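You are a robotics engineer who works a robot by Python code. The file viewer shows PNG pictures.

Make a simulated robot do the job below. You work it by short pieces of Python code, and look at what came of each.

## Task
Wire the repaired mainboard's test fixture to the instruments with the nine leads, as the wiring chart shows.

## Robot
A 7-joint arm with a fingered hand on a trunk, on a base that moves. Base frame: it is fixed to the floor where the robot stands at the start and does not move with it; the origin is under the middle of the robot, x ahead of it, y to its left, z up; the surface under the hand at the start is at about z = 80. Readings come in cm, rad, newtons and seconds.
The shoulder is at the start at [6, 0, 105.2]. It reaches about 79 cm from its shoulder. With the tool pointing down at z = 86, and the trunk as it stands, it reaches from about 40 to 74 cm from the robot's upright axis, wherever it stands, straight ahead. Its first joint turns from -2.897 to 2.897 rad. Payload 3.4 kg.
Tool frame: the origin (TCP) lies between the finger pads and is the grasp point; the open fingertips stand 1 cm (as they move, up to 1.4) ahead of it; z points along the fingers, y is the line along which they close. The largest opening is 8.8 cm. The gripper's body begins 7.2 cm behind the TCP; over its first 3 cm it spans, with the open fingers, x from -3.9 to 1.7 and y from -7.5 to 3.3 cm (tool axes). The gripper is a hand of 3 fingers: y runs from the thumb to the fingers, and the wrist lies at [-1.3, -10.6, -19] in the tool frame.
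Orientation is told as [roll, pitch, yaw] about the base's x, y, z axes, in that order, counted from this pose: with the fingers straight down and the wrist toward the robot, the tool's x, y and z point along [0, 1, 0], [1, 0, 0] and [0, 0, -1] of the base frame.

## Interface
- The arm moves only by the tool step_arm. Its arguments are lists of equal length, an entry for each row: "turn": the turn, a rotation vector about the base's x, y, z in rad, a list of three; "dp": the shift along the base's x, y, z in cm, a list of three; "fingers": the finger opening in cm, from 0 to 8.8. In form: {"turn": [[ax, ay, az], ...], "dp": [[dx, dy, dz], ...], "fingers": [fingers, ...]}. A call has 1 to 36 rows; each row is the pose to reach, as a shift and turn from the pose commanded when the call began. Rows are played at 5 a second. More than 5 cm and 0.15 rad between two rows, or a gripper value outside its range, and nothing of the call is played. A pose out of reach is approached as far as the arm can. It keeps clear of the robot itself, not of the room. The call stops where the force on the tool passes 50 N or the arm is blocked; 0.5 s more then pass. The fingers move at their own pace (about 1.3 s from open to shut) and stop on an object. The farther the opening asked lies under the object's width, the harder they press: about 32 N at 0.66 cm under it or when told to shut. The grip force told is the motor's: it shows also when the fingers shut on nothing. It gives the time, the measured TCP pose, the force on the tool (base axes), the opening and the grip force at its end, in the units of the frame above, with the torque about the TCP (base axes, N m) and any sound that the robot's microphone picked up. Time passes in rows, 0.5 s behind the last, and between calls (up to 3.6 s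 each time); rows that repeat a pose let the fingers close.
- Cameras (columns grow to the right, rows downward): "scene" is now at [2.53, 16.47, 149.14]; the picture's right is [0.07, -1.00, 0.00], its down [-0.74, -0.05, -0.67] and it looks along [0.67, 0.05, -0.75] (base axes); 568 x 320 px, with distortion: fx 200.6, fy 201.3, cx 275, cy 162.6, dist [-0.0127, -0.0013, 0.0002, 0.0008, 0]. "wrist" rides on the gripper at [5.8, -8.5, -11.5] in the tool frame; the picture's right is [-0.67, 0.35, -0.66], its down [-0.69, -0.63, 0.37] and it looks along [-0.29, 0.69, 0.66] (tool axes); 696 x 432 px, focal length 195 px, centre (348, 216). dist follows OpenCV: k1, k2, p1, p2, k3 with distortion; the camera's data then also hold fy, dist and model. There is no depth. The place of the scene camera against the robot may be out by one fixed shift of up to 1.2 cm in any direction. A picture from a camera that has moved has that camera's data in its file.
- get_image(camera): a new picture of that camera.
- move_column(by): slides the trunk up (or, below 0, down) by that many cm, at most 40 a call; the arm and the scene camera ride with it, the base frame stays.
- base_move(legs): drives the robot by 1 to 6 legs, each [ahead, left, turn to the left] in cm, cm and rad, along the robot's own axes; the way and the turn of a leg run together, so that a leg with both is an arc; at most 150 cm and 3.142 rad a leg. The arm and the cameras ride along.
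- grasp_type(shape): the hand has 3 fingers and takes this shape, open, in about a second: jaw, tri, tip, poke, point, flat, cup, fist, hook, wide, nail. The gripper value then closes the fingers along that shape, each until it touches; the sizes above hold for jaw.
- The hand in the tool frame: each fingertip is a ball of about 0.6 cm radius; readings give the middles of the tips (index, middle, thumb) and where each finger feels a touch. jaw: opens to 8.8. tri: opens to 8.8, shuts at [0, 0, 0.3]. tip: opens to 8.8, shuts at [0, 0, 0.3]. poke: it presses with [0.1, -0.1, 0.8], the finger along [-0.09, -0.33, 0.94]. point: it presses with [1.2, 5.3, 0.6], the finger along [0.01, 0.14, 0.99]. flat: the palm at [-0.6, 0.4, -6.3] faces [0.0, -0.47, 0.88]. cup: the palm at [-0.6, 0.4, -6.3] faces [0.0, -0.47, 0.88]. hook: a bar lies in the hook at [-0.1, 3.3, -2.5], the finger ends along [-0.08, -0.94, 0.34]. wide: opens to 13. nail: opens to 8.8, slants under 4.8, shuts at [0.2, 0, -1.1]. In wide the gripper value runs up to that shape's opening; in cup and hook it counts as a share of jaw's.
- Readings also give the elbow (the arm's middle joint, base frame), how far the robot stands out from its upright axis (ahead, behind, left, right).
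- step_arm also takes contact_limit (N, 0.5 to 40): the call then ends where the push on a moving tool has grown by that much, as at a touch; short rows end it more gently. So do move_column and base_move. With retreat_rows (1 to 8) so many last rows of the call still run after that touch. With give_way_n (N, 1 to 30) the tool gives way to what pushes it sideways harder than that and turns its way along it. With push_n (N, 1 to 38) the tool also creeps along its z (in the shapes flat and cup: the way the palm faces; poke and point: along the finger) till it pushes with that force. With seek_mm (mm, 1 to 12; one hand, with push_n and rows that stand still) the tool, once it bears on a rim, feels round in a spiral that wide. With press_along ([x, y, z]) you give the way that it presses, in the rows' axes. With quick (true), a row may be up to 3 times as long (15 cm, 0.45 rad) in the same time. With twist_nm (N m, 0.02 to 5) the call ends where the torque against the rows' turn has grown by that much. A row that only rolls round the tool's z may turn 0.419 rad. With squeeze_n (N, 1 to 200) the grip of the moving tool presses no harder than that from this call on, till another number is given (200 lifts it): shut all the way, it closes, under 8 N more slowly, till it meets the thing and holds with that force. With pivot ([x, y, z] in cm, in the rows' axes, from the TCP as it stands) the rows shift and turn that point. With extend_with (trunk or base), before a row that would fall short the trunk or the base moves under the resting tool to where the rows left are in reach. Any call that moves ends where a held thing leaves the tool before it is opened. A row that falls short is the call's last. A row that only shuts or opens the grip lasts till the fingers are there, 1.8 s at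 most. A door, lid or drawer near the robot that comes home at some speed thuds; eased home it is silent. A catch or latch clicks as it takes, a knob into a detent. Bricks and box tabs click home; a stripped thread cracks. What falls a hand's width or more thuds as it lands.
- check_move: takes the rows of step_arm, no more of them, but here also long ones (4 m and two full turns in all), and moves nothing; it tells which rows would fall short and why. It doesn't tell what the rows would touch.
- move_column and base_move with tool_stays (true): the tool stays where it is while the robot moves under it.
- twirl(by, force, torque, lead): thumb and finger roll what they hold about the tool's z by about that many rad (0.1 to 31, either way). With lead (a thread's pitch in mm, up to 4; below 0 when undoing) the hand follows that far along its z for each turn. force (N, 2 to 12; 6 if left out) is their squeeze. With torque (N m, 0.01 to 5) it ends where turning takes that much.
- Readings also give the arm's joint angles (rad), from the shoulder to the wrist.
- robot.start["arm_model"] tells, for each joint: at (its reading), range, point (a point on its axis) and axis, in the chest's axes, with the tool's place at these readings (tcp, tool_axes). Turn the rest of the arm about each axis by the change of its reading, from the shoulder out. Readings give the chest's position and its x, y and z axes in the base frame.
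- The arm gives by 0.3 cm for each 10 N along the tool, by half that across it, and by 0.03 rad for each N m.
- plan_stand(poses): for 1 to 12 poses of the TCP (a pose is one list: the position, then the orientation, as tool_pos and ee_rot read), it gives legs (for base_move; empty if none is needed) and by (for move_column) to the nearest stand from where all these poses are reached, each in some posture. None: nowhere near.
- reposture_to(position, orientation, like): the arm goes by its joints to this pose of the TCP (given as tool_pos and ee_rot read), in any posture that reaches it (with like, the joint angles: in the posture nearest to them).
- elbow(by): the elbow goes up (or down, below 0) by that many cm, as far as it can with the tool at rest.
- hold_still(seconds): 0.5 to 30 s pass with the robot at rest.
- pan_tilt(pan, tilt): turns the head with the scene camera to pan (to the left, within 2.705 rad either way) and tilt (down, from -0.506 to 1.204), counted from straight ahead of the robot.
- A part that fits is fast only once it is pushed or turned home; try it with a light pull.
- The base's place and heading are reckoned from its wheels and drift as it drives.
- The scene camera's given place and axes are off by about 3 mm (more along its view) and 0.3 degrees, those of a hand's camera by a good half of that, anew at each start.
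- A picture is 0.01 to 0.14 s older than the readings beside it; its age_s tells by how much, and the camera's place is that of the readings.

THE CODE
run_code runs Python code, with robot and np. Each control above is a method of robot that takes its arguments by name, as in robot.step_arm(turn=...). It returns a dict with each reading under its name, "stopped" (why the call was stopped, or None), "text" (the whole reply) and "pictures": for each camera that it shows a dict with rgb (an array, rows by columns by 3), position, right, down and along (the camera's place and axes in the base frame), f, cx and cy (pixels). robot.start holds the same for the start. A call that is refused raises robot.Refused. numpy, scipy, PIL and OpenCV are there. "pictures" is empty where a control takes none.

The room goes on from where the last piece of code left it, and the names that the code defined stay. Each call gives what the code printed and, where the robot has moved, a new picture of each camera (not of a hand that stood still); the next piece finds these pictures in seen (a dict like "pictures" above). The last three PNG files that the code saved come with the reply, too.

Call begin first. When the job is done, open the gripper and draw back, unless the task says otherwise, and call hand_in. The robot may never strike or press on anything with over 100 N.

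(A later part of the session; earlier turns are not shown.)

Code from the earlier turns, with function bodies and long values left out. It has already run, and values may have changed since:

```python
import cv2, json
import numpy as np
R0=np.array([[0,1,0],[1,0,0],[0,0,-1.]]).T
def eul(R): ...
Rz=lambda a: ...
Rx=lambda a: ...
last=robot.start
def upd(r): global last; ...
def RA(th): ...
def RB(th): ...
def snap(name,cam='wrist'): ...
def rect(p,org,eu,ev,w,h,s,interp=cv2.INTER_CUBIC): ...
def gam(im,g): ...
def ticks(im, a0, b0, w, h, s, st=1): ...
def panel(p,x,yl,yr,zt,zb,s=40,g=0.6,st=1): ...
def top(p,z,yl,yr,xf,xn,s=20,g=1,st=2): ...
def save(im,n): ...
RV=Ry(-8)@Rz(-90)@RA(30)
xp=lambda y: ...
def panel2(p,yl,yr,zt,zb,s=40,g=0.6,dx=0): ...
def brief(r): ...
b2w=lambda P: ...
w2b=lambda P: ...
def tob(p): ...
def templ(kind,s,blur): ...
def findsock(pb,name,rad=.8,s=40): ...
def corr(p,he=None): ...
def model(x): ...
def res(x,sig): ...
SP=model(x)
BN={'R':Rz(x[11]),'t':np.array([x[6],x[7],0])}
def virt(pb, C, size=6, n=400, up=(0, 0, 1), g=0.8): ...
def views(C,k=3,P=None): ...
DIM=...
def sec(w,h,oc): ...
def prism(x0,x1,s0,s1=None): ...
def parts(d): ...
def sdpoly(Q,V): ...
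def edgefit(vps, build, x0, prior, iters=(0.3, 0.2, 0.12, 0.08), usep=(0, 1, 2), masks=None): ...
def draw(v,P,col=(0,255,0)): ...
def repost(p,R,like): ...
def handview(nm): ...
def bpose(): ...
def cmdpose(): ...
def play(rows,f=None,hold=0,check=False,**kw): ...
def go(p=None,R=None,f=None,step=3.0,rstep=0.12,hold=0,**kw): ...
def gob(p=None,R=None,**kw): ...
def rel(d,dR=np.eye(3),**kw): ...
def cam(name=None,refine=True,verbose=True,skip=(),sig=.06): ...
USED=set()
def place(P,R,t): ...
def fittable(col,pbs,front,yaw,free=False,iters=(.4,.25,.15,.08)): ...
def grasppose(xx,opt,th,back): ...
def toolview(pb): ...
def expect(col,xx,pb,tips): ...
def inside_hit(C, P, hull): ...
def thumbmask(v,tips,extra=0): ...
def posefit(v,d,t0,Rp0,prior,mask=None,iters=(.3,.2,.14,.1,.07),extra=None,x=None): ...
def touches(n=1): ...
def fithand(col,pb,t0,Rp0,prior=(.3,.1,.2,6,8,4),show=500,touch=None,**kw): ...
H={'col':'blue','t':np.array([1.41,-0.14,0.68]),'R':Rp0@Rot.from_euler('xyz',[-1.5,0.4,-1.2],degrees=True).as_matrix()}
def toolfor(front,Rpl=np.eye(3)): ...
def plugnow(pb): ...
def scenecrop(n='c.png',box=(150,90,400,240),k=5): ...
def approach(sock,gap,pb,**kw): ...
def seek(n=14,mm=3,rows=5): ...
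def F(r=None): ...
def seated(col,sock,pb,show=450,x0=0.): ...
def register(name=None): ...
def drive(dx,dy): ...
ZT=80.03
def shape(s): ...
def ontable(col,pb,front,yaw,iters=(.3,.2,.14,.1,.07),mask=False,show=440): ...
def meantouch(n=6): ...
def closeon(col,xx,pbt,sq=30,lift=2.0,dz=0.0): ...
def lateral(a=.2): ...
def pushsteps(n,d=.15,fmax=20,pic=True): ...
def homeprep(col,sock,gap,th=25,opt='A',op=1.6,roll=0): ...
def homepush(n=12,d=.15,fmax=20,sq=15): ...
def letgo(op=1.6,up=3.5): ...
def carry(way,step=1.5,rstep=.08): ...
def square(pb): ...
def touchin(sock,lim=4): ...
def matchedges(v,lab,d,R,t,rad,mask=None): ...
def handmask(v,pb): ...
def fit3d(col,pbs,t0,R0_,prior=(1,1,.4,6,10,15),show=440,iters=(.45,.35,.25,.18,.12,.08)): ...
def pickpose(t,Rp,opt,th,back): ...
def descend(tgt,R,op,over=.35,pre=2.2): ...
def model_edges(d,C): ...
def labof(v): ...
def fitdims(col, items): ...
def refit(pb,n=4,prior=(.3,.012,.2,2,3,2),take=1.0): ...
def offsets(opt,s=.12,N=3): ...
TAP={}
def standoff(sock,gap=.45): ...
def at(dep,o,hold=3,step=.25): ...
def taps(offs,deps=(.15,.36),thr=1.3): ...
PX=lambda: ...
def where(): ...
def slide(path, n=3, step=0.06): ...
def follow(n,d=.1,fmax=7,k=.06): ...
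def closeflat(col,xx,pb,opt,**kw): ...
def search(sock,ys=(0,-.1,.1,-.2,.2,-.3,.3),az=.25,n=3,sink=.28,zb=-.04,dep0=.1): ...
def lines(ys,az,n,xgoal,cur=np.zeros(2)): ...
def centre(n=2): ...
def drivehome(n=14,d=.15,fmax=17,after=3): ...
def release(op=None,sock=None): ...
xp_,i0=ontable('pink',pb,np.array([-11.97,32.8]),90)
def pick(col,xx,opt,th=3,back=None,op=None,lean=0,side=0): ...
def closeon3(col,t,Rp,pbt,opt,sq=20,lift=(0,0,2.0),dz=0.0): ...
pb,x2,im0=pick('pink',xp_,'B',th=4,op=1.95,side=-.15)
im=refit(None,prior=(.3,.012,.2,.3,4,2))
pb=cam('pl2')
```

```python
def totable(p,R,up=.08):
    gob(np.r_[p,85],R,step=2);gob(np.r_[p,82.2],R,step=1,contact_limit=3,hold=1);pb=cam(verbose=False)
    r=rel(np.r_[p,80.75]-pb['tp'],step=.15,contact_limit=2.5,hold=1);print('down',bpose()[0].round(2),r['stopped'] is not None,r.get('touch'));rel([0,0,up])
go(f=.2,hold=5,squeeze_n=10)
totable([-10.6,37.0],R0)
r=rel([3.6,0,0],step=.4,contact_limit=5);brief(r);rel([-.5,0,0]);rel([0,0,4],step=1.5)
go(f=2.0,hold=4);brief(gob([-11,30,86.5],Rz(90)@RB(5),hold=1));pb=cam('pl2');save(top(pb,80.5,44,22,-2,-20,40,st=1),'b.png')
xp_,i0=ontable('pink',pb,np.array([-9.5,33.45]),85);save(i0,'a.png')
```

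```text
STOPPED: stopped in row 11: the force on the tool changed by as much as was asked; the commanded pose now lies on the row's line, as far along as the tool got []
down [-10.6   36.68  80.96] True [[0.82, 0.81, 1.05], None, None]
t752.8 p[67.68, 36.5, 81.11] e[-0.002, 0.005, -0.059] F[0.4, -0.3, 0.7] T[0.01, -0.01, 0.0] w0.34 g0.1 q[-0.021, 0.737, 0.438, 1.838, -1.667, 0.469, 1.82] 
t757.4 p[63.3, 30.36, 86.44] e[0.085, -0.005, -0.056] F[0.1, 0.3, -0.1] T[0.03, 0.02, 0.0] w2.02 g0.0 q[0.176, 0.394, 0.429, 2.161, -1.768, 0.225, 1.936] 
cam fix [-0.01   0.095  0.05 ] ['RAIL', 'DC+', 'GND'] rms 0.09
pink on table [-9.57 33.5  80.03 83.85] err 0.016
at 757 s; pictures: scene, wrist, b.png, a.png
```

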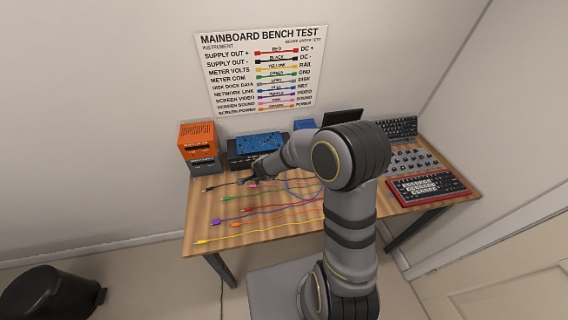

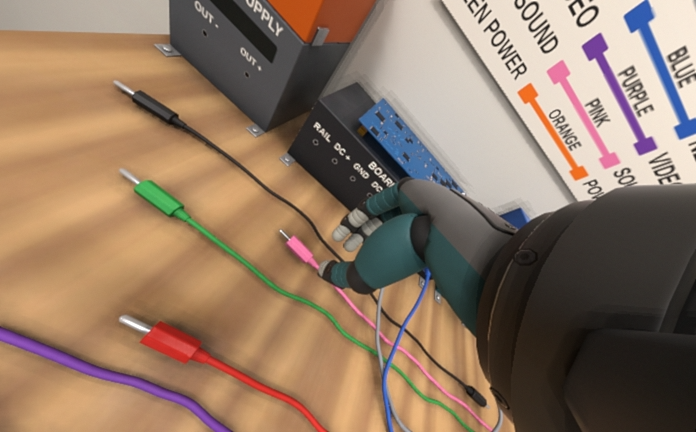

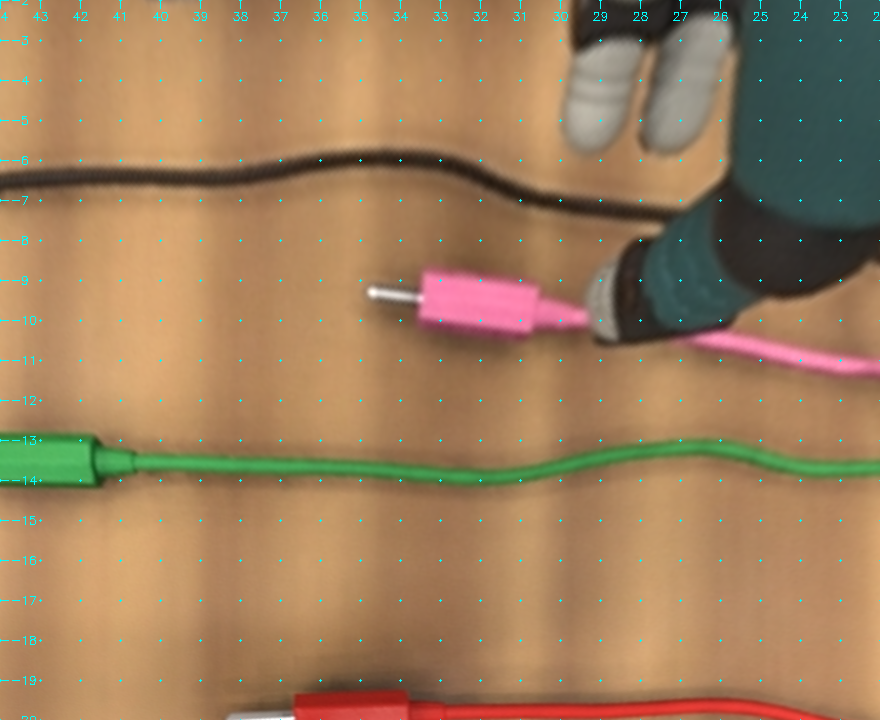

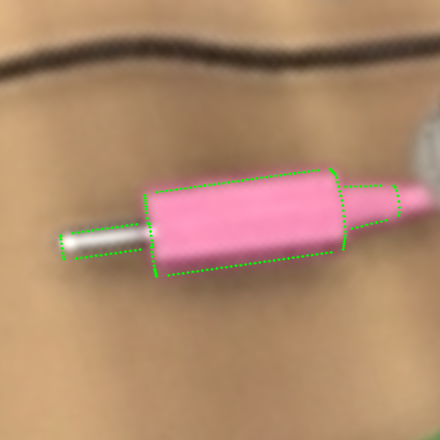

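```python
for c in('red','black','green','yellow','pink'):DIM[c]['w']=DIM[c]['h']=1.2
pb,x2,im0=pick('pink',xp_,'B',th=2,op=2.0,back=1.3)
r=rel([0,0,0],f=1.35,hold=4);print(F(),r['fingertips'],r.get('touch'))
for i in range(4):
    r=rel([0,0,-.07],hold=3);print(F(),r['gripper_width'],r['fingertips'],r.get('touch'))
    if F()[2]>5:break
pb=cam('t2');print(pb['tp'])
r=rel([0,0,0],f=0,hold=7,squeeze_n=18);brief(r)
r=rel([0,0,.9],step=.3,hold=1)
t0=pb['tR'].T@(np.r_[x2[:2],ZT+.6]-pb['tp']);Rp0=pb['tR'].T@Rz(x2[3]);H.update(col='pink',t=t0,R=Rp0,opt='B');print('expected',t0)
ims=[]
for i in range(6):
    ims.append(cv2.resize(refit(None,n=3,prior=(.3,.012,.2,.3,4,2)),(440,440)));upd(robot.hold_still(seconds=1.5))
    if last['gripper_width']<.2:break
ims+=[ims[0]*0]*(6-len(ims));save(np.vstack([np.hstack(ims[:3]),np.hstack(ims[3:])]),'a.png')
```

```text
t758.5 p[64.92, 32.21, 85.76] e[0.031, -0.002, -0.166] F[-0.2, -0.4, 0.6] T[0.01, 0.02, 0.0] w2.02 g0.2 q[0.068, 0.483, 0.438, 2.047, -1.557, 0.417, 1.838] 
cam fix [-0.006  0.082 -0.088] ['RAIL', 'DC+', 'GND'] rms 0.06
STOPPED: stopped in row 12: the force on the tool changed by as much as was asked; the commanded pose now lies on the row's line, as far along as the tool got []
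t764.7 p[64.81, 31.93, 80.98] e[0.031, 0.0, -0.166] F[0.4, 0.4, 1.2] T[0.0, 0.02, -0.05] w2.07 g0.1 q[0.042, 0.627, 0.396, 2.035, -1.871, 0.436, 2.131] STOP: stopped in row 12: the force on the tool changed by as much as was asked; the commanded pose now lies on the row's line, as far along as the tool got
    touch : [None, None, [0.3, -1.99, 0.96]]
    stopped in row 12 : the force on the tool changed by as much as was asked; the commanded pose now lies on the row's line, as far along as the tool got
cam fix [-0.017  0.022  0.006] ['RAIL', 'DC+', 'GND'] rms 0.02
tool [-9.65  32.216 80.979] aim [-9.709 32.201 81.13 ]
pink on table [-9.57 33.46 80.03 83.63] err 0.038
[ 0.1 -0.1  1.2] [[0.51, 1.2, 0.31], [-0.92, 1.22, 0.31], [0.12, -1.18, 0.22]] [[0.62, 1.16, 0.74], None, [0.12, -0.92, 0.46]]
[0.5 0.8 2.6] 1.34 [[0.51, 1.07, 0.3], [-0.92, 1.22, 0.31], [0.05, -1.21, 0.19]] [[0.48, 0.59, 0.27], [-1.21, 0.95, 0.8], [0.29, -1.3, 0.83]]
[-0.4 -0.4  4.3] 1.24 [[0.51, 1.07, 0.3], [-0.92, 1.22, 0.31], [0.05, -1.21, 0.19]] [[0.46, 0.69, 0.38], [-0.93, 0.89, 0.44], [0.28, -1.39, 0.95]]
[-0.2 -1.1  6.5] 1.2 [[0.51, 1.07, 0.3], [-0.92, 1.22, 0.31], [0.05, -1.21, 0.19]] [[0.49, 0.57, 0.28], [-1.03, 0.78, 0.48], [0.27, -1.45, 0.94]]
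cam fix [-0.016  0.176  0.003] ['RAIL', 'DC+', 'GND'] rms 0.05
[-9.684 32.202 80.968]
t771.8 p[64.79, 31.99, 80.98] e[0.032, 0.0, -0.166] F[-1.5, -0.4, 4.8] T[0.04, 0.05, 0.0] w1.1 g17.8 q[0.04, 0.628, 0.396, 2.037, -1.878, 0.438, 2.138] 
    mean force : [-1.58, -0.14, 5.21]
    touch : [[0.57, 0.72, 0.3], [-0.98, 0.65, 0.37], [0.03, -0.73, 0.33]]
expected [ 1.249 -0.015  0.376]
touch [[0.52, 0.72, 0.34], [-0.96, 0.72, 0.27], [0.12, -0.58, 0.2]] w 1.03
in hand: shift [0.03 0.   0.01] roll,pitch,yaw [-0.  -0.3  0. ] front [1.28 0.04 0.37] err 0.046
touch [[0.45, 0.7, 0.27], [-0.86, 0.74, 0.28], [0.15, -0.58, 0.23]] w 1.03
in hand: shift [-0.  0. -0.] roll,pitch,yaw [-0.   0.3 -0.2] front [1.28 0.04 0.37] err 0.043
touch [[0.39, 0.68, 0.28], [-0.89, 0.73, 0.3], [0.12, -0.59, 0.19]] w 1.04
in hand: shift [-0.03  0.   -0.02] roll,pitch,yaw [-0.   1.6  0.7] front [1.25 0.03 0.38] err 0.03
touch [[0.63, 0.72, 0.31], [-0.91, 1.06, 0.3], [-0.03, -0.44, 0.22]] w 0.86
in hand: shift [ 0.16 -0.    0.01] roll,pitch,yaw [0.  1.  0.2] front [1.42 0.18 0.39] err 0.084
touch [[0.77, 0.56, 0.33], [-0.88, 0.54, 0.48], [0.27, -0.69, 0.33]] w 0.73
in hand: shift [ 0.01 -0.   -0.04] roll,pitch,yaw [ 0.  -8.  -0.7] front [ 1.42 -0.12  0.42] err 0.026
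touch [[0.45, 0.6, 0.3], [-0.68, 0.49, 0.5], [0.17, -0.68, 0.41]] w 0.87
in hand: shift [-0.14 -0.    0.07] roll,pitch,yaw [ 0.  -2.  -1.1] front [ 1.27 -0.1   0.36] err 0.031
at 792 s; pictures: scene, wrist, a.png
```

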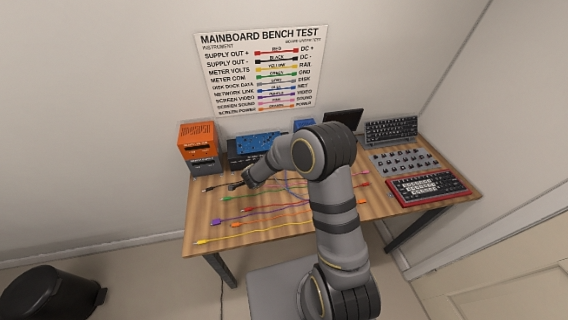

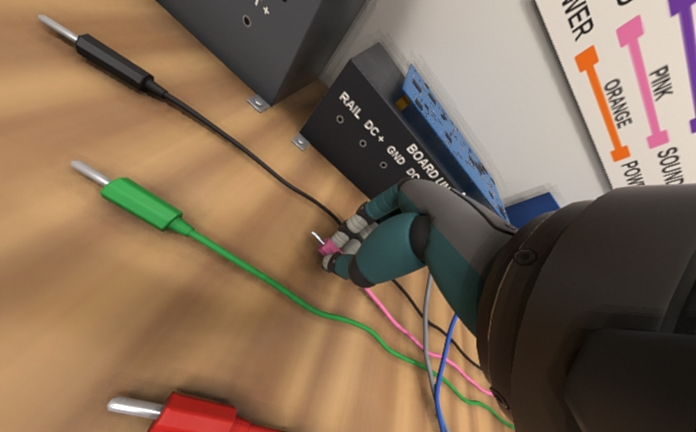

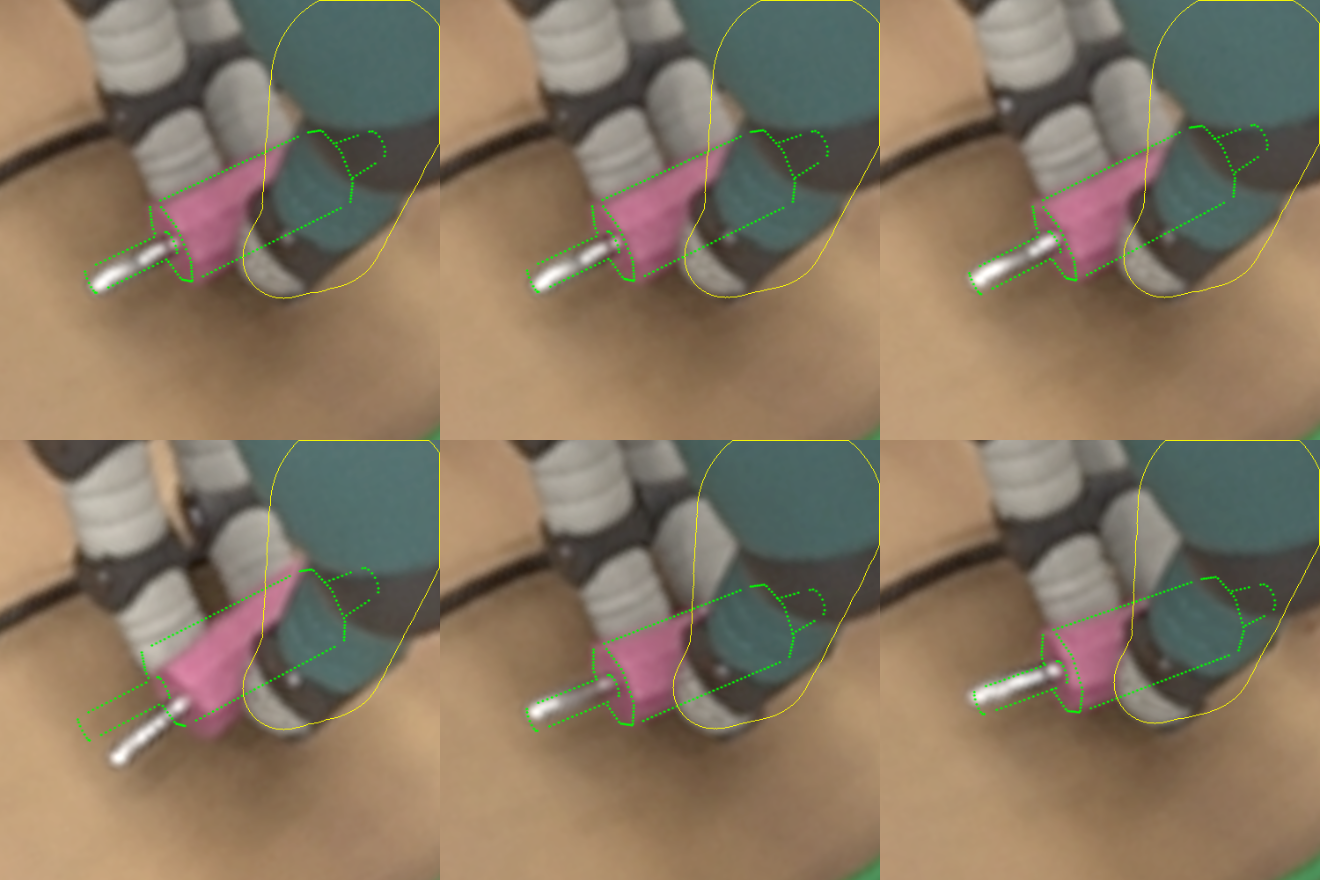

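```python
r=rel([0,0,-.8],step=.15,contact_limit=2.5,hold=1);brief(r)
r=go(f=2.0,hold=5);rel([0,0,4],step=1.5)
brief(gob([-11,30,86.5],Rz(90)@RB(5),hold=1));pb=cam('pl2')
xp_,i0=ontable('pink',pb,x2,x2[3],iters=(.5,.4,.3,.2,.14,.1,.07));save(i0,'b.png');save(top(pb,80.5,44,22,-2,-20,40,st=1),'c.png')
```

```text
STOPPED: stopped in row 6: the force on the tool changed by as much as was asked; the commanded pose now lies on the row's line, as far along as the tool got []
t793.6 p[64.88, 31.82, 81.3] e[0.031, -0.002, -0.166] F[1.3, 1.2, 2.7] T[-0.01, -0.01, -0.02] w0.76 g17.8 q[0.042, 0.614, 0.396, 2.04, -1.859, 0.435, 2.121] STOP: stopped in row 6: the force on the tool changed by as much as was asked; the commanded pose now lies on the row's line, as far along as the tool got
    touch : [[0.37, 0.44, 0.4], [-0.93, 0.51, 0.43], [-0.11, -0.62, 0.39]]
    stopped in row 6 : the force on the tool changed by as much as was asked; the commanded pose now lies on the row's line, as far along as the tool got
t797.7 p[63.16, 30.1, 86.46] e[0.088, -0.004, -0.062] F[-0.8, 0.2, -0.4] T[0.0, 0.01, 0.01] w1.93 g0.1 q[0.157, 0.38, 0.4, 2.168, -1.772, 0.208, 1.948] 
cam fix [0.005 0.078 0.002] ['RAIL', 'DC+', 'GND', 'DC-'] rms 0.08
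pink on table [-9.66 33.48 80.03 82.21] err 0.1
at 798 s; pictures: scene, wrist, b.png, c.png
```

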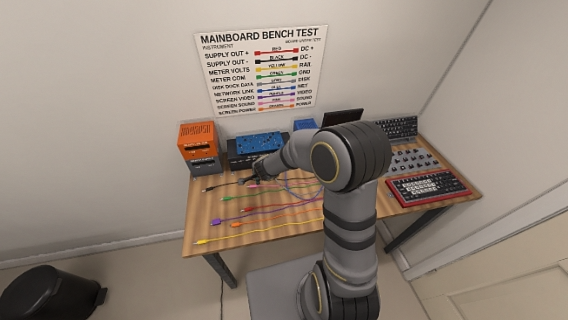

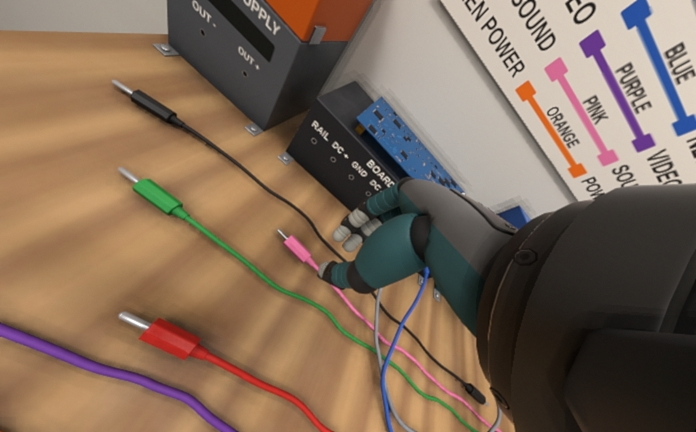

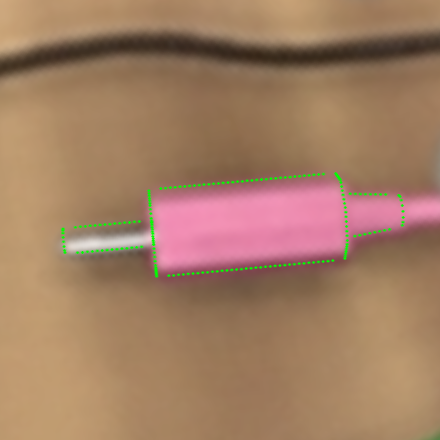

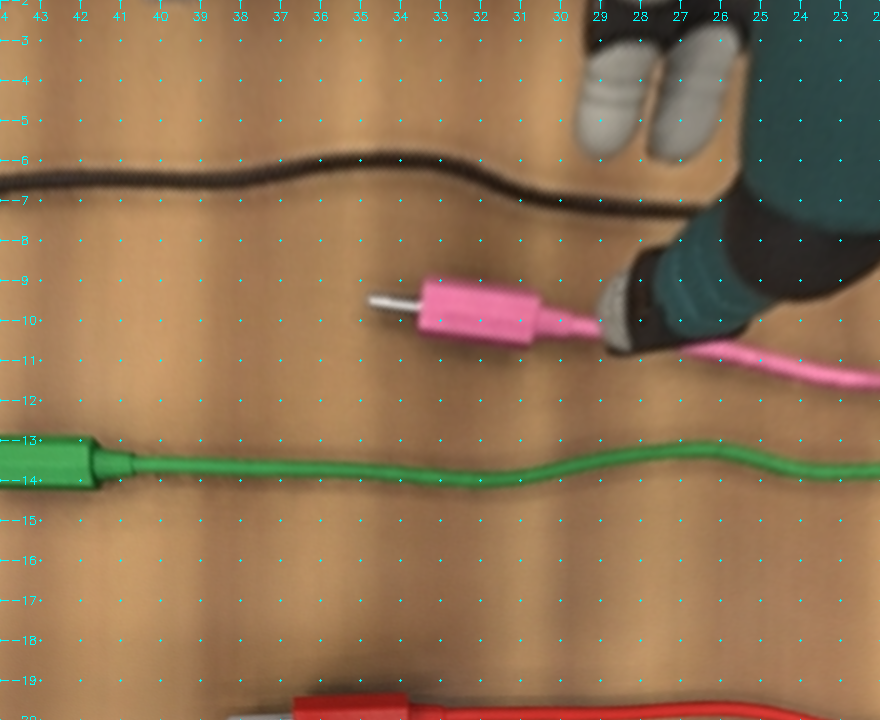

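```python
def watch(n=8,dt=2):
    ims=[]
    for i in range(n):
        r=upd(robot.hold_still(seconds=dt));pb=cam(refine=False);print(r['t'],r['gripper_width'],r['gripper_force'],r.get('touch'))
        ims.append(virt(toolview(pb),np.array([.6,0,.4]),6,330,up=(0,0,-1),g=.7)[0])
        if r['gripper_width']<.2:break
    ims+=[ims[0]*0]*(8-len(ims));save(np.vstack([np.hstack(ims[:4]),np.hstack(ims[4:8])]),'a.png')
pb,x2,im0=pick('pink',xp_,'B',th=2,op=2.0,back=1.35)
r=rel([0,0,-.1],hold=1);print(F())
r=rel([0,0,0],f=.95,hold=7,squeeze_n=200);brief(r)
r=rel([0,0,.8],step=.3,hold=1);brief(r)
watch(8,2.5)
```

```text
t798.7 p[64.52, 32.07, 85.84] e[0.038, 0.006, -0.197] F[1.4, 0.0, -0.4] T[-0.04, -0.02, -0.03] w1.93 g0.0 q[0.044, 0.471, 0.415, 2.059, -1.531, 0.421, 1.855] 
cam fix [-0.014  0.022  0.046] ['RAIL', 'DC+', 'GND'] rms 0.07
STOPPED: stopped in row 12: the force on the tool changed by as much as was asked; the commanded pose now lies on the row's line, as far along as the tool got []
t804.7 p[64.61, 31.64, 81.01] e[0.037, 0.003, -0.196] F[0.1, 0.2, 1.5] T[0.06, -0.03, -0.01] w2.01 g0.1 q[0.014, 0.613, 0.367, 2.044, -1.847, 0.433, 2.15] STOP: stopped in row 12: the force on the tool changed by as much as was asked; the commanded pose now lies on the row's line, as far along as the tool got
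    touch : [None, [-1.33, 1.41, 1.02], [0.38, -2.03, 1.02]]
    stopped in row 12 : the force on the tool changed by as much as was asked; the commanded pose now lies on the row's line, as far along as the tool got
cam fix [0.034 0.055 0.015] ['RAIL', 'DC+', 'GND', 'DC-'] rms 0.06
tool [-9.918 31.98  80.981] aim [-9.841 32.128 81.13 ]
pink on table [-9.76 33.45 80.03 82.27] err 0.044
[-0.1 -1.8  3.2]
t807.7 p[64.62, 31.76, 80.99] e[0.037, 0.004, -0.194] F[0.4, 0.2, 2.5] T[-0.03, -0.03, -0.04] w1.12 g8.8 q[0.014, 0.616, 0.367, 2.04, -1.847, 0.435, 2.15] 
    mean force : [-0.11, -0.25, 2.97]
    touch : [[0.48, 0.64, 0.23], [-1.02, 0.71, 0.49], [0.0, -0.67, 0.37]]
t809.2 p[64.58, 31.76, 81.78] e[0.037, 0.004, -0.194] F[0.3, -0.7, -0.6] T[0.01, 0.0, -0.02] w1.09 g5.8 q[0.016, 0.59, 0.367, 2.047, -1.799, 0.424, 2.108] 
    touch : [[0.49, 0.75, 0.31], [-0.91, 0.61, 0.33], [-0.06, -0.59, 0.19]]
811.7 1.04 3.9 [[0.58, 0.61, 0.33], [-0.92, 0.53, 0.31], [0.03, -0.72, 0.29]]
814.2 1.0 3.5 [[0.51, 0.6, 0.33], [-0.89, 0.68, 0.32], [0.02, -0.71, 0.28]]
816.7 0.75 0.3 [[0.47, 0.63, 0.38], [-0.9, 0.63, 0.27], [0.03, -0.7, 0.33]]
819.2 0.79 1.3 [[0.44, 0.63, 0.27], [-0.83, 0.59, 0.38], [0.0, -0.71, 0.35]]
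821.7 0.92 0.4 [[0.52, 0.57, 0.42], [-0.86, 0.68, 0.31], [0.04, -0.64, 0.36]]
824.2 0.92 0.4 [[0.51, 0.58, 0.41], [-0.89, 0.59, 0.34], [-0.02, -0.71, 0.31]]
826.7 0.92 0.2 [[0.59, 0.64, 0.43], [-0.88, 0.59, 0.32], [0.05, -0.63, 0.3]]
829.2 0.92 0.7 [[0.53, 0.61, 0.39], [-0.93, 0.63, 0.31], [0.01, -0.71, 0.29]]
at 829 s; pictures: scene, wrist, a.png
```

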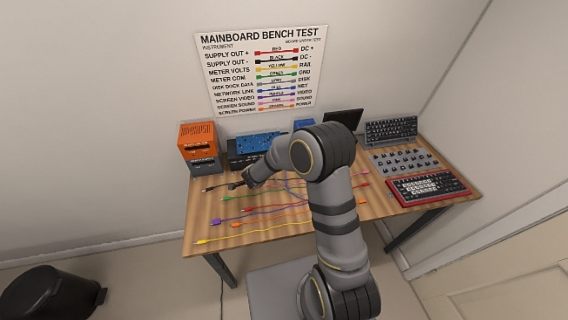

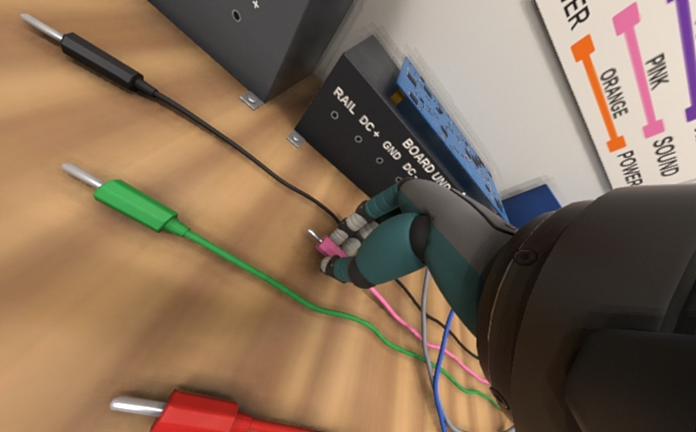

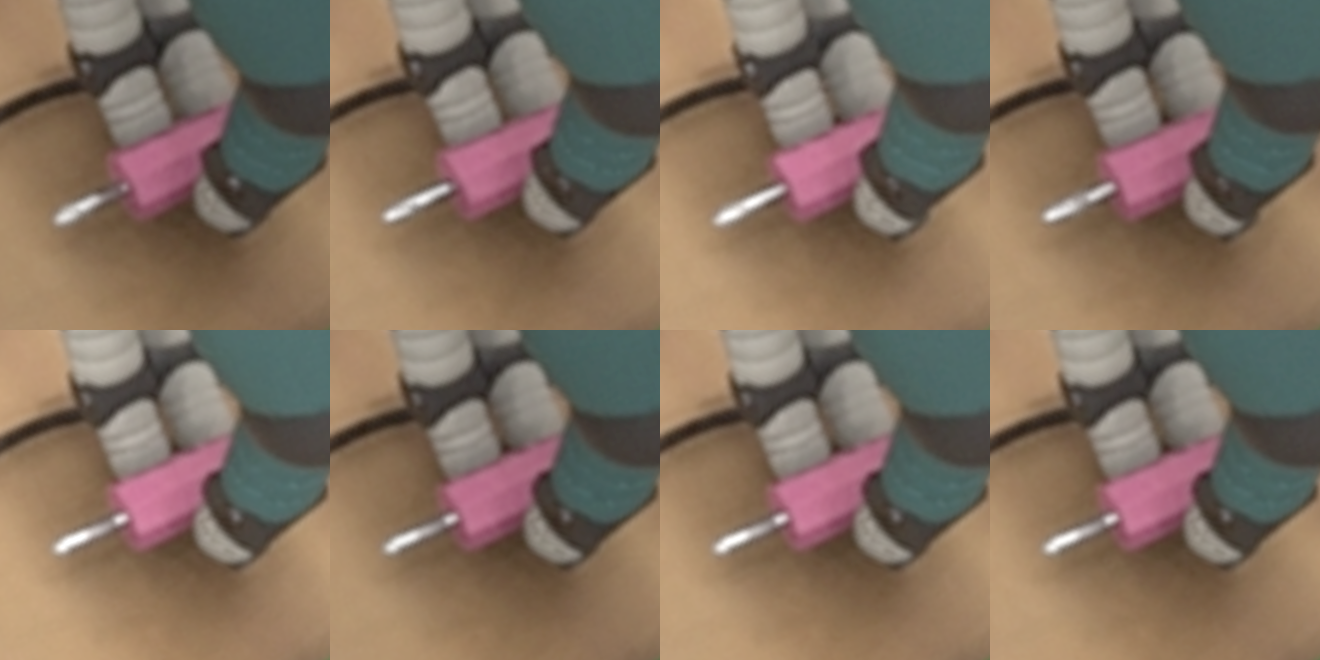

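```python
t0=pb['tR'].T@(np.r_[x2[:2],ZT+.6]-pb['tp']);Rp0=pb['tR'].T@Rz(x2[3]);H.update(col='pink',t=t0,R=Rp0,opt='B');print('expected',t0)
OP=(.3,.012,.2,.3,4,2)
i0=refit(None,n=3,prior=OP)
r=go(f=.62,hold=4);brief(r)
carry([(-10,31,82.2,55),(-10,30,82.5,30)])
watch(6,2.5);i1=refit(None,n=3,prior=OP);save(np.hstack([i0,i1]),'b.png')
```

```text
expected [ 1.462 -0.043  0.403]
touch [[0.56, 0.59, 0.41], [-0.94, 0.61, 0.28], [-0.04, -0.68, 0.31]] w 0.92
in hand: shift [ 0.01 -0.   -0.09] roll,pitch,yaw [ 0.  -0.1  0.5] front [ 1.47 -0.08  0.49] err 0.026
t832.0 p[64.58, 31.76, 81.77] e[0.037, 0.004, -0.194] F[0.0, -0.4, -0.2] T[0.02, 0.02, -0.03] w0.78 g8.8 q[0.016, 0.59, 0.367, 2.047, -1.801, 0.424, 2.108] 
    mean force : [-0.05, 0.06, -0.14]
    touch : [[0.5, 0.66, 0.27], [-0.89, 0.58, 0.2], [0.05, -0.7, 0.28]]
(-10, 31, 82.2, 55) F [0.5 0.4 0.2] w 0.83 q [-0.056, 0.599, 0.387, 2.0, -1.429, 0.738, 2.218]
(-10, 30, 82.5, 30) F [-0.3  0.2  0.2] w 0.75 q [-0.112, 0.677, 0.391, 1.838, -1.15, 1.002, 2.353]
838.3 0.67 8.6 [[0.53, 0.56, 0.31], [-0.76, 0.65, 0.31], [-0.04, -0.74, 0.26]]
840.8 0.83 11.1 [[0.5, 0.57, 0.29], [-0.73, 0.62, 0.3], [0.06, -0.69, 0.33]]
843.3 0.83 10.0 [[0.55, 0.59, 0.29], [-0.85, 0.62, 0.26], [0.03, -0.67, 0.28]]
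845.8 0.83 10.9 [[0.5, 0.61, 0.3], [-0.78, 0.61, 0.39], [0.07, -0.71, 0.29]]
848.3 0.84 11.1 [[0.54, 0.57, 0.34], [-0.84, 0.64, 0.34], [0.03, -0.74, 0.34]]
850.8 0.84 11.2 [[0.53, 0.63, 0.2], [-0.84, 0.64, 0.31], [0.07, -0.68, 0.29]]
touch [[0.5, 0.59, 0.34], [-0.76, 0.61, 0.27], [-0.01, -0.7, 0.27]] w 0.84
in hand: shift [-0.02 -0.    0.05] roll,pitch,yaw [-0.   1.1 -0.5] front [ 1.45 -0.1   0.44] err 0.038
at 852 s; pictures: scene, wrist, a.png, b.png
```

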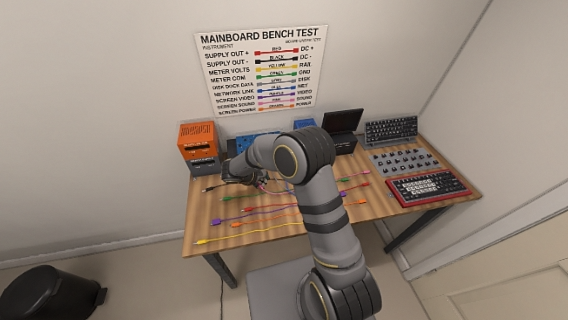

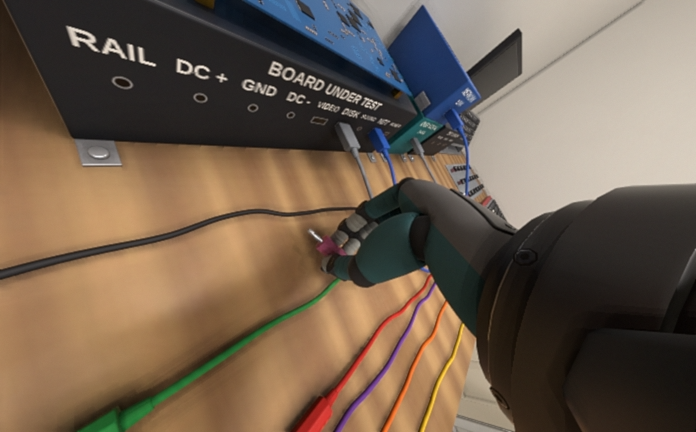

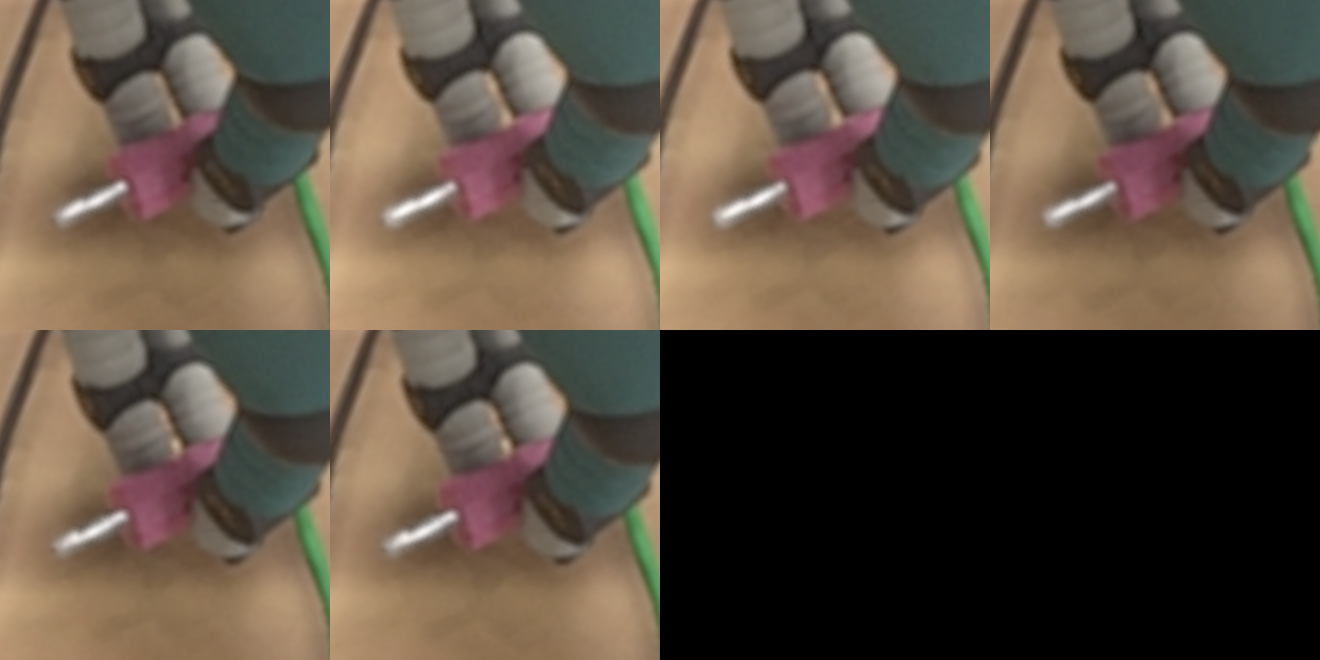

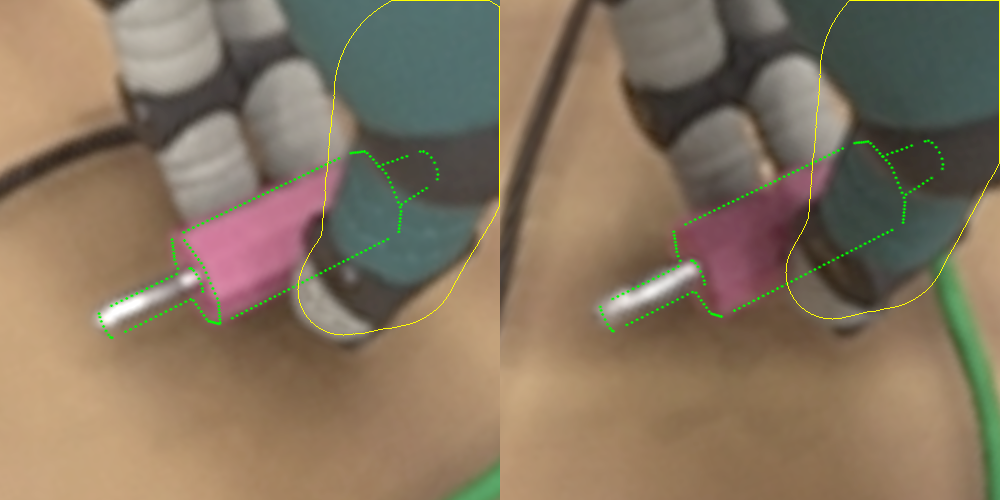

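```python
def standoff(sock,gap=.45,high=0):
    pb=cam(verbose=False);square(pb);pb=cam();f,e=plugnow(pb);nl=DIM[H['col']]['nl']
    d=SP[sock]+[-nl-gap,0,0]-f;print('move',d.round(2));p0,Ra=cmdpose();tgt=p0+BN['R']@d
    r=go(tgt+BN['R']@[-.6,0,high],Ra,step=1.2,contact_limit=6)
    if r['stopped']:brief(r);return False
    r=go(tgt,Ra,step=.3,hold=3,contact_limit=5)
    if r['stopped']:brief(r);return False
    p1=cam(verbose=True);print('standoff',plugnow(p1),'F',F(),r.get('touch'))
    if H['opt']=='A':
        d=SP[sock]+[-nl-gap,0,0]-plugnow(p1)[0];rel(np.clip(d*.5,-.15,.15),hold=2)
    TAP.update(p=cmdpose()[0].copy(),R=cmdpose()[1].copy(),F0=F(),gap=gap,sock=sock);return True
def search(sock,ys=(0,-.1,.1,-.2,.2,-.3,.3),az=.25,n=2.5,sink=.3,zb=-.04,yb=0,dep0=.1,high=0):
    if not standoff(sock,high=high):return False
    f=at(dep0,np.array([yb,zb]),hold=3);x0=where();print('first',x0.round(2),f)
    return lines(ys,az,n,-DIM[H['col']]['nl']+sink)
if carry([(-10.5,27,86.5,15),(-11,SP['SOUND'][1],86.2,0)]):
    save(refit(None,n=3,prior=OP),'a.png')
    ok=search('SOUND',high=1.3);print(ok)
scenecrop(box=(140,100,390,250))
```

```text
(-10.5, 27, 86.5, 15) F [-0.1 -0.6  0. ] w 0.84 q [-0.072, 0.586, 0.391, 1.815, -0.976, 1.136, 2.382]
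(-11, np.float64(20.4), 86.2, 0) F [-0.3 -0.  -0.2] w 0.84 q [0.031, 0.586, 0.349, 1.817, -0.904, 1.169, 2.459]
touch [[0.49, 0.6, 0.3], [-0.8, 0.59, 0.28], [0.03, -0.67, 0.26]] w 0.84
in hand: shift [ 0.02 -0.    0.02] roll,pitch,yaw [ 0.  -1.6 -0.4] front [ 1.47 -0.07  0.42] err 0.024
cam fix [ 0.135 -0.066 -0.118] ['VIDEO', 'SOUND'] rms 0.08
move [ 9.35 -0.08 -1.74]
standoff (array([-1.797, 20.275, 84.486]), array([-0.149,  0.095, -0.324])) F [-0.4 -0.3  0. ] [[0.46, 0.58, 0.32], [-0.84, 0.62, 0.36], [0.06, -0.67, 0.29]]
first [-1.18 20.49 84.32] [-0.5  -0.45 -0.1 ]
0 [-1.06 20.35 84.42] [-2.6 -0.5  0.1] 0.8 [[0.51, 0.64, 0.32], [-0.88, 0.57, 0.24], [-0.08, -0.76, 0.26]] 
-0.1 [-0.98 20.38 84.39] [-2.2 -0.3 -0.2] 0.73 [[0.45, 0.57, 0.29], [-0.92, 0.6, 0.32], [0.04, -0.68, 0.26]] 
True
at 874 s; pictures: scene, wrist, a.png, c.png
```

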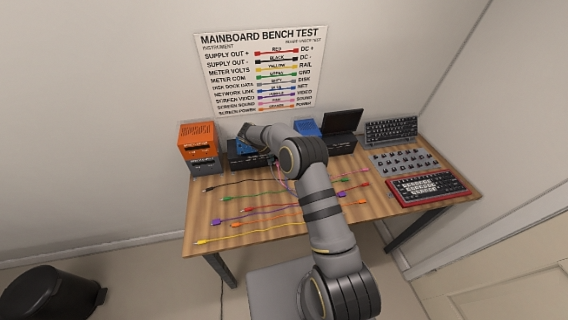

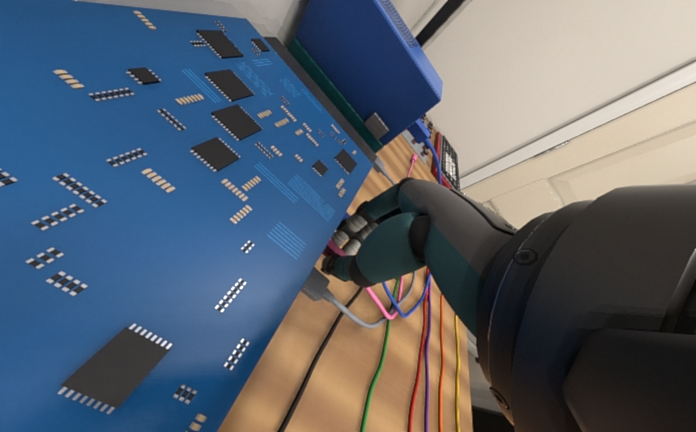

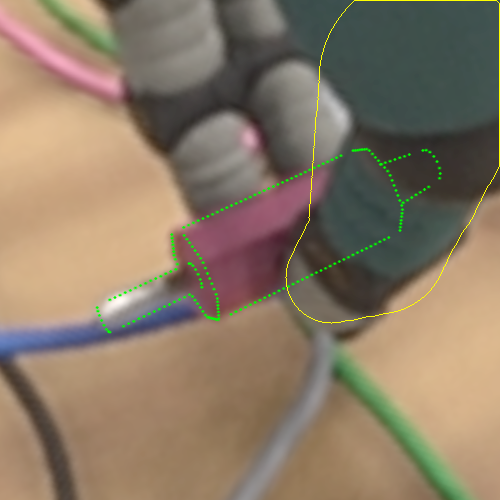

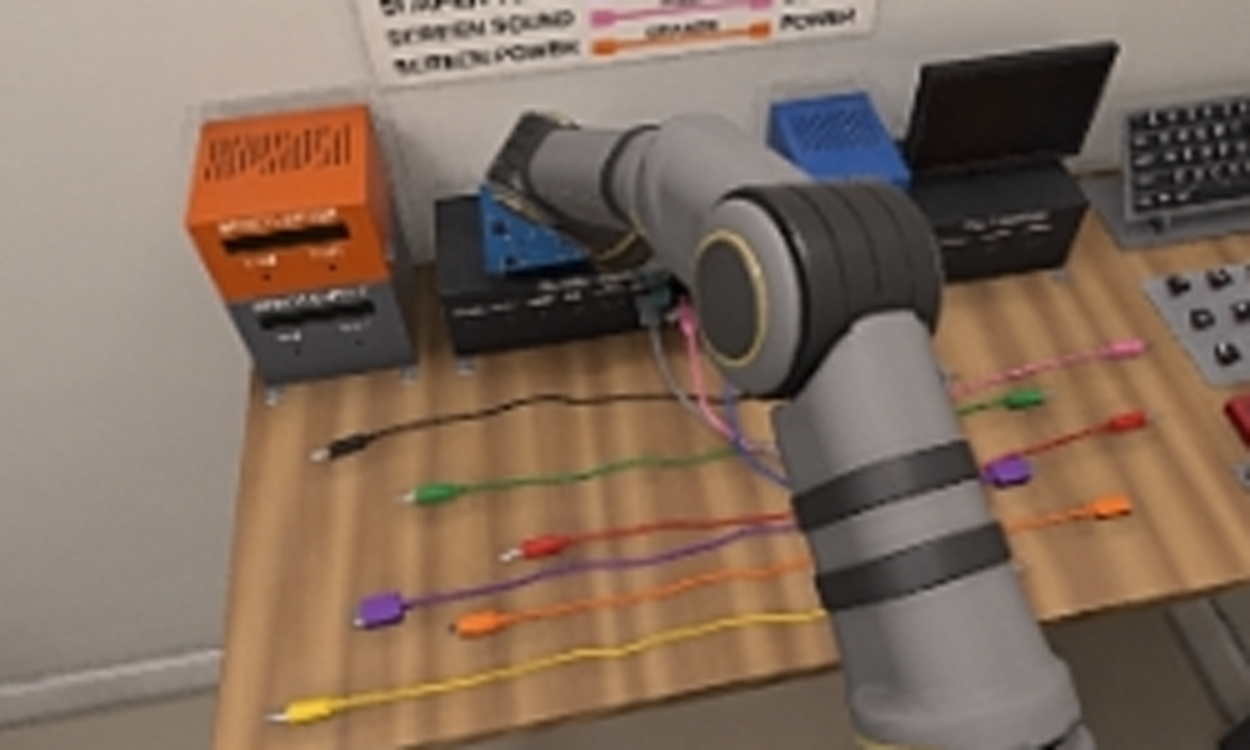

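```python
sn=drivehome(n=6,d=.12,fmax=5.5)
f=F();rel([f[0]*.05,0,0],hold=2);print(F());o=lateral(.2)
```

```text
0 [-1.   20.29 84.44] [-4.1 -0.1 -0.4] [0.02, -0.03, -0.04] 0.81 [[0.51, 0.64, 0.3], [-0.97, 0.59, 0.28], [-0.07, -0.69, 0.32]] 
1 [-0.87 20.39 84.4 ] [-5.1 -0.1 -0.7] [0.02, 0.03, -0.06] 0.8 [[0.49, 0.68, 0.28], [-1.02, 0.58, 0.24], [-0.08, -0.75, 0.28]] 
2 [-0.72 20.4  84.49] [-7.2 -0.2  0.3] [-0.01, 0.02, -0.09] 0.8 [[0.57, 0.55, 0.29], [-0.97, 0.63, 0.35], [-0.11, -0.73, 0.36]] 
[-2.2 -0.2 -0. ]
Y+,Y-,Z+,Z-,0: [-1.  -1.2  0.4] [-0.8  1.9  1. ] [-0.3  0.1 -0.6] [-3.1  0.4  2. ] [-2.8  1.   0.9]
at 883 s; pictures: scene, wrist
```

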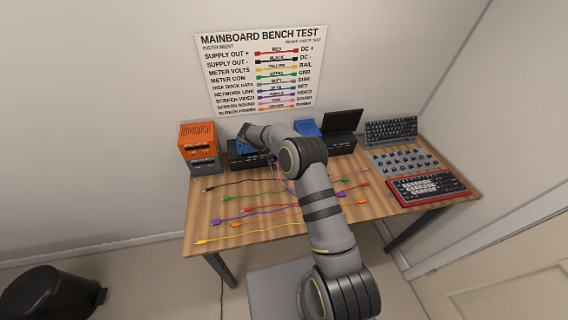

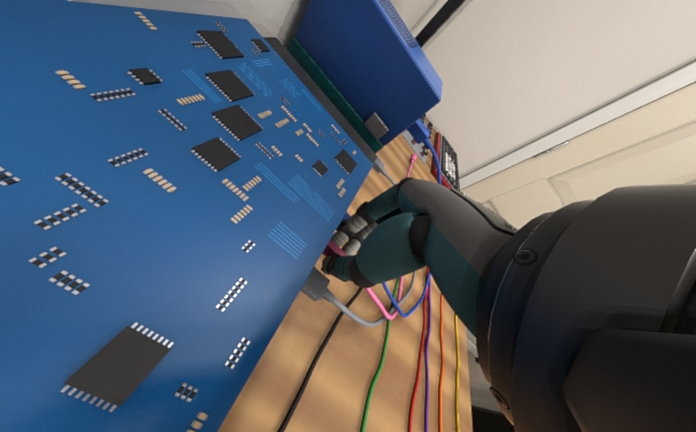

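```python
rel([0,.06,.1],hold=2);print(F());sn=drivehome(n=14,d=.15,fmax=15,after=2);print(sn)
pb=cam(verbose=False);save(virt(pb,pb['tp']+[0,0,0],8,700,up=(1,0,0),g=.6)[0],'a.png')
```

```text
[-0.4  0.8 -0.1]
0 [-0.97 20.36 84.55] [-3.4  0.5  1. ] [0.01, 0.01, 0.0] 0.78 [[0.41, 0.61, 0.25], [-0.89, 0.56, 0.29], [-0.08, -0.77, 0.36]] 
1 [-0.89 20.37 84.45] [-4.9  0.3  0.2] [-0.01, 0.01, -0.03] 0.78 [[0.45, 0.67, 0.31], [-0.92, 0.49, 0.24], [-0.1, -0.68, 0.26]] 
2 [-0.81 20.41 84.64] [-8.   0.3  1.2] [-0.04, 0.02, -0.09] 0.78 [[0.35, 0.59, 0.28], [-0.61, 2.22, -0.16], [-0.1, -0.72, 0.32]] 
3 [-0.54 20.32 84.58] [-6.8  0.2  2.8] [-0.04, 0.03, -0.05] 0.78 [[0.44, 0.55, 0.43], [-0.84, 2.2, 0.04], [-0.1, -0.68, 0.22]] 
4 [-0.58 20.44 84.59] [-7.4 -0.9  3. ] [-0.06, 0.07, -0.1] 0.79 [[0.42, 0.56, 0.41], [-0.91, 0.99, 0.35], [-0.04, -0.6, 0.31]] 
5 [-0.18 20.42 84.72] [-7.9  0.2  3. ] [-0.08, 0.02, -0.03] 0.86 [[0.43, 0.6, 0.37], [-1.02, 0.82, 0.29], [-0.14, -0.73, 0.26]] 
6 [-0.16 20.41 84.74] [-8.6  0.2  3.4] [-0.06, 0.04, -0.01] 0.85 [[0.41, 0.61, 0.38], [-0.87, 0.93, 0.3], [-0.09, -0.69, 0.42]] 
7 [-0.06 20.31 84.68] [-10.4  -0.6   3.2] [-0.06, 0.06, -0.03] 0.82 [[0.36, 0.67, 0.38], [-0.93, 0.86, 0.34], [-0.19, -0.7, 0.42]] 
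8 [ 0.23 20.26 84.74] [-8.2  0.7  2.4] [-0.02, -0.01, -0.05] 0.8 [[0.46, 0.53, 0.42], [-0.89, 0.98, 0.38], [0.0, -0.5, 0.39]] 
9 [ 0.28 20.33 84.88] [-8.1 -0.2  3.1] [-0.07, -0.06, -0.1] 0.82 [[1.35, 2.52, -3.09], [-0.92, 0.62, 0.48], [0.04, -0.58, 0.45]] 
10 [ 0.3  20.32 84.86] [-11.    1.1   4.9] [-0.11, -0.13, -0.14] 0.83 [[1.17, 2.52, -3.14], [-0.92, 0.6, 0.56], [0.07, -0.61, 0.4]] 
11 [ 0.35 20.4  84.77] [-16.3   1.1   5.5] [-0.04, -0.25, -0.27] 0.83 [[1.21, 2.53, -3.06], [-0.87, 0.63, 0.49], [0.02, -0.57, 0.35]] 
False
at 894 s; pictures: scene, wrist, a.png
```

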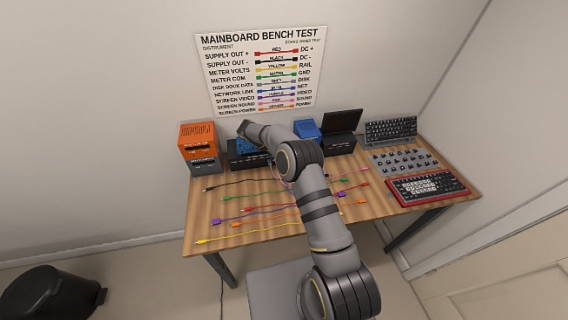

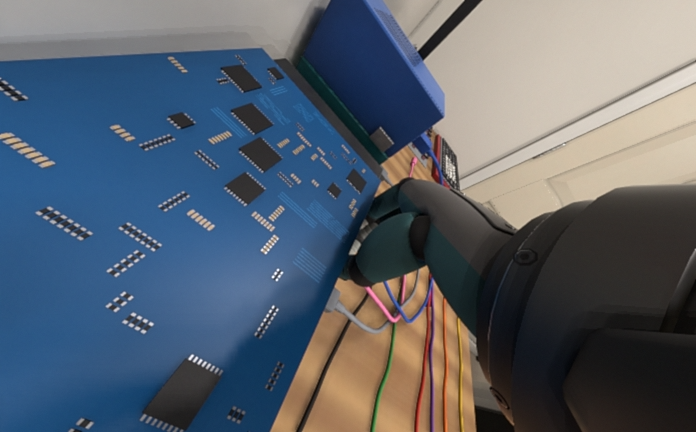

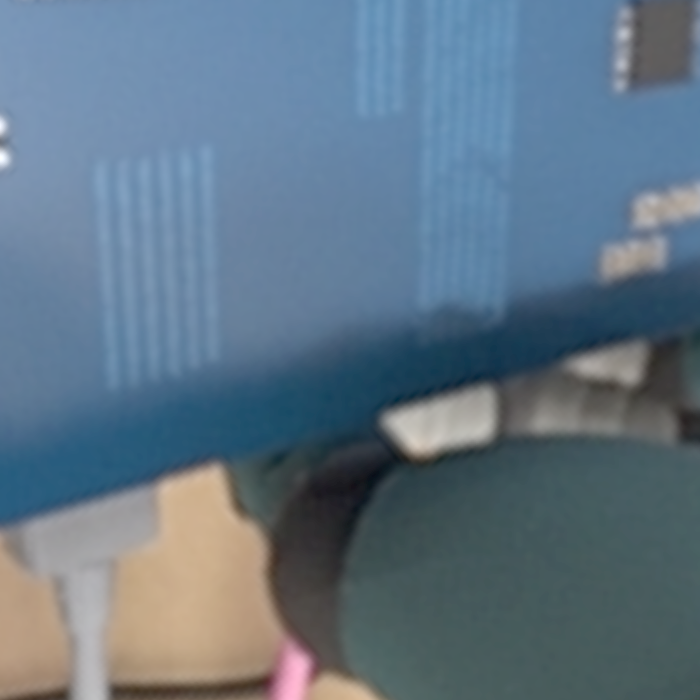

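```python
r=rel([-.45,0,.05],step=.2,hold=2);print(F())
r=go(f=1.5,hold=5);print(F(),r.get('touch'))
brief(rel([-.2,0,2.5],step=.5,contact_limit=8));rel([-4,0,2],step=2);USED.add('SOUND')
brief(gob([-7,13,92],RV,hold=1));pb=cam('p2')
ims=[seated('pink','SOUND',pb,x0=x) for x in(-.5,-.9)];save(np.hstack(ims+[seated('blue','NET',pb)]),'a.png')
```

```text
[-5.5  1.5  4.2]
[-2.6  2.2  0.8] [[1.22, 2.81, -2.9], [-0.97, 2.43, 0.21], None]
t899.8 p[72.42, 19.68, 87.45] e[0.028, 0.003, -1.624] F[0.6, 0.6, -0.2] T[-0.02, 0.01, 0.0] w1.47 g0.0 q[-0.017, 0.958, 0.307, 1.126, -0.899, 1.377, 2.155] 
t904.4 p[66.59, 12.81, 91.76] e[-0.52, -0.129, -0.055] F[0.2, 0.1, 0.5] T[0.02, 0.05, 0.01] w1.34 g0.0 q[0.169, 0.34, 0.222, 2.108, -1.824, 0.534, 1.531] 
cam fix [ 0.073  0.091 -0.043] ['DC-', 'VIDEO', 'POWER'] rms 0.12
pink SOUND gap 0.43 off [0.01 0.03] turn [ 1.7 -4.   0. ] err 0.07
pink SOUND gap 0.43 off [0.01 0.03] turn [ 1.6 -4.   0. ] err 0.069
blue NET gap -0.0 off [0.01 0.02] turn [0.6 0.4 1.3] err 0.053
at 904 s; pictures: scene, wrist, a.png
```

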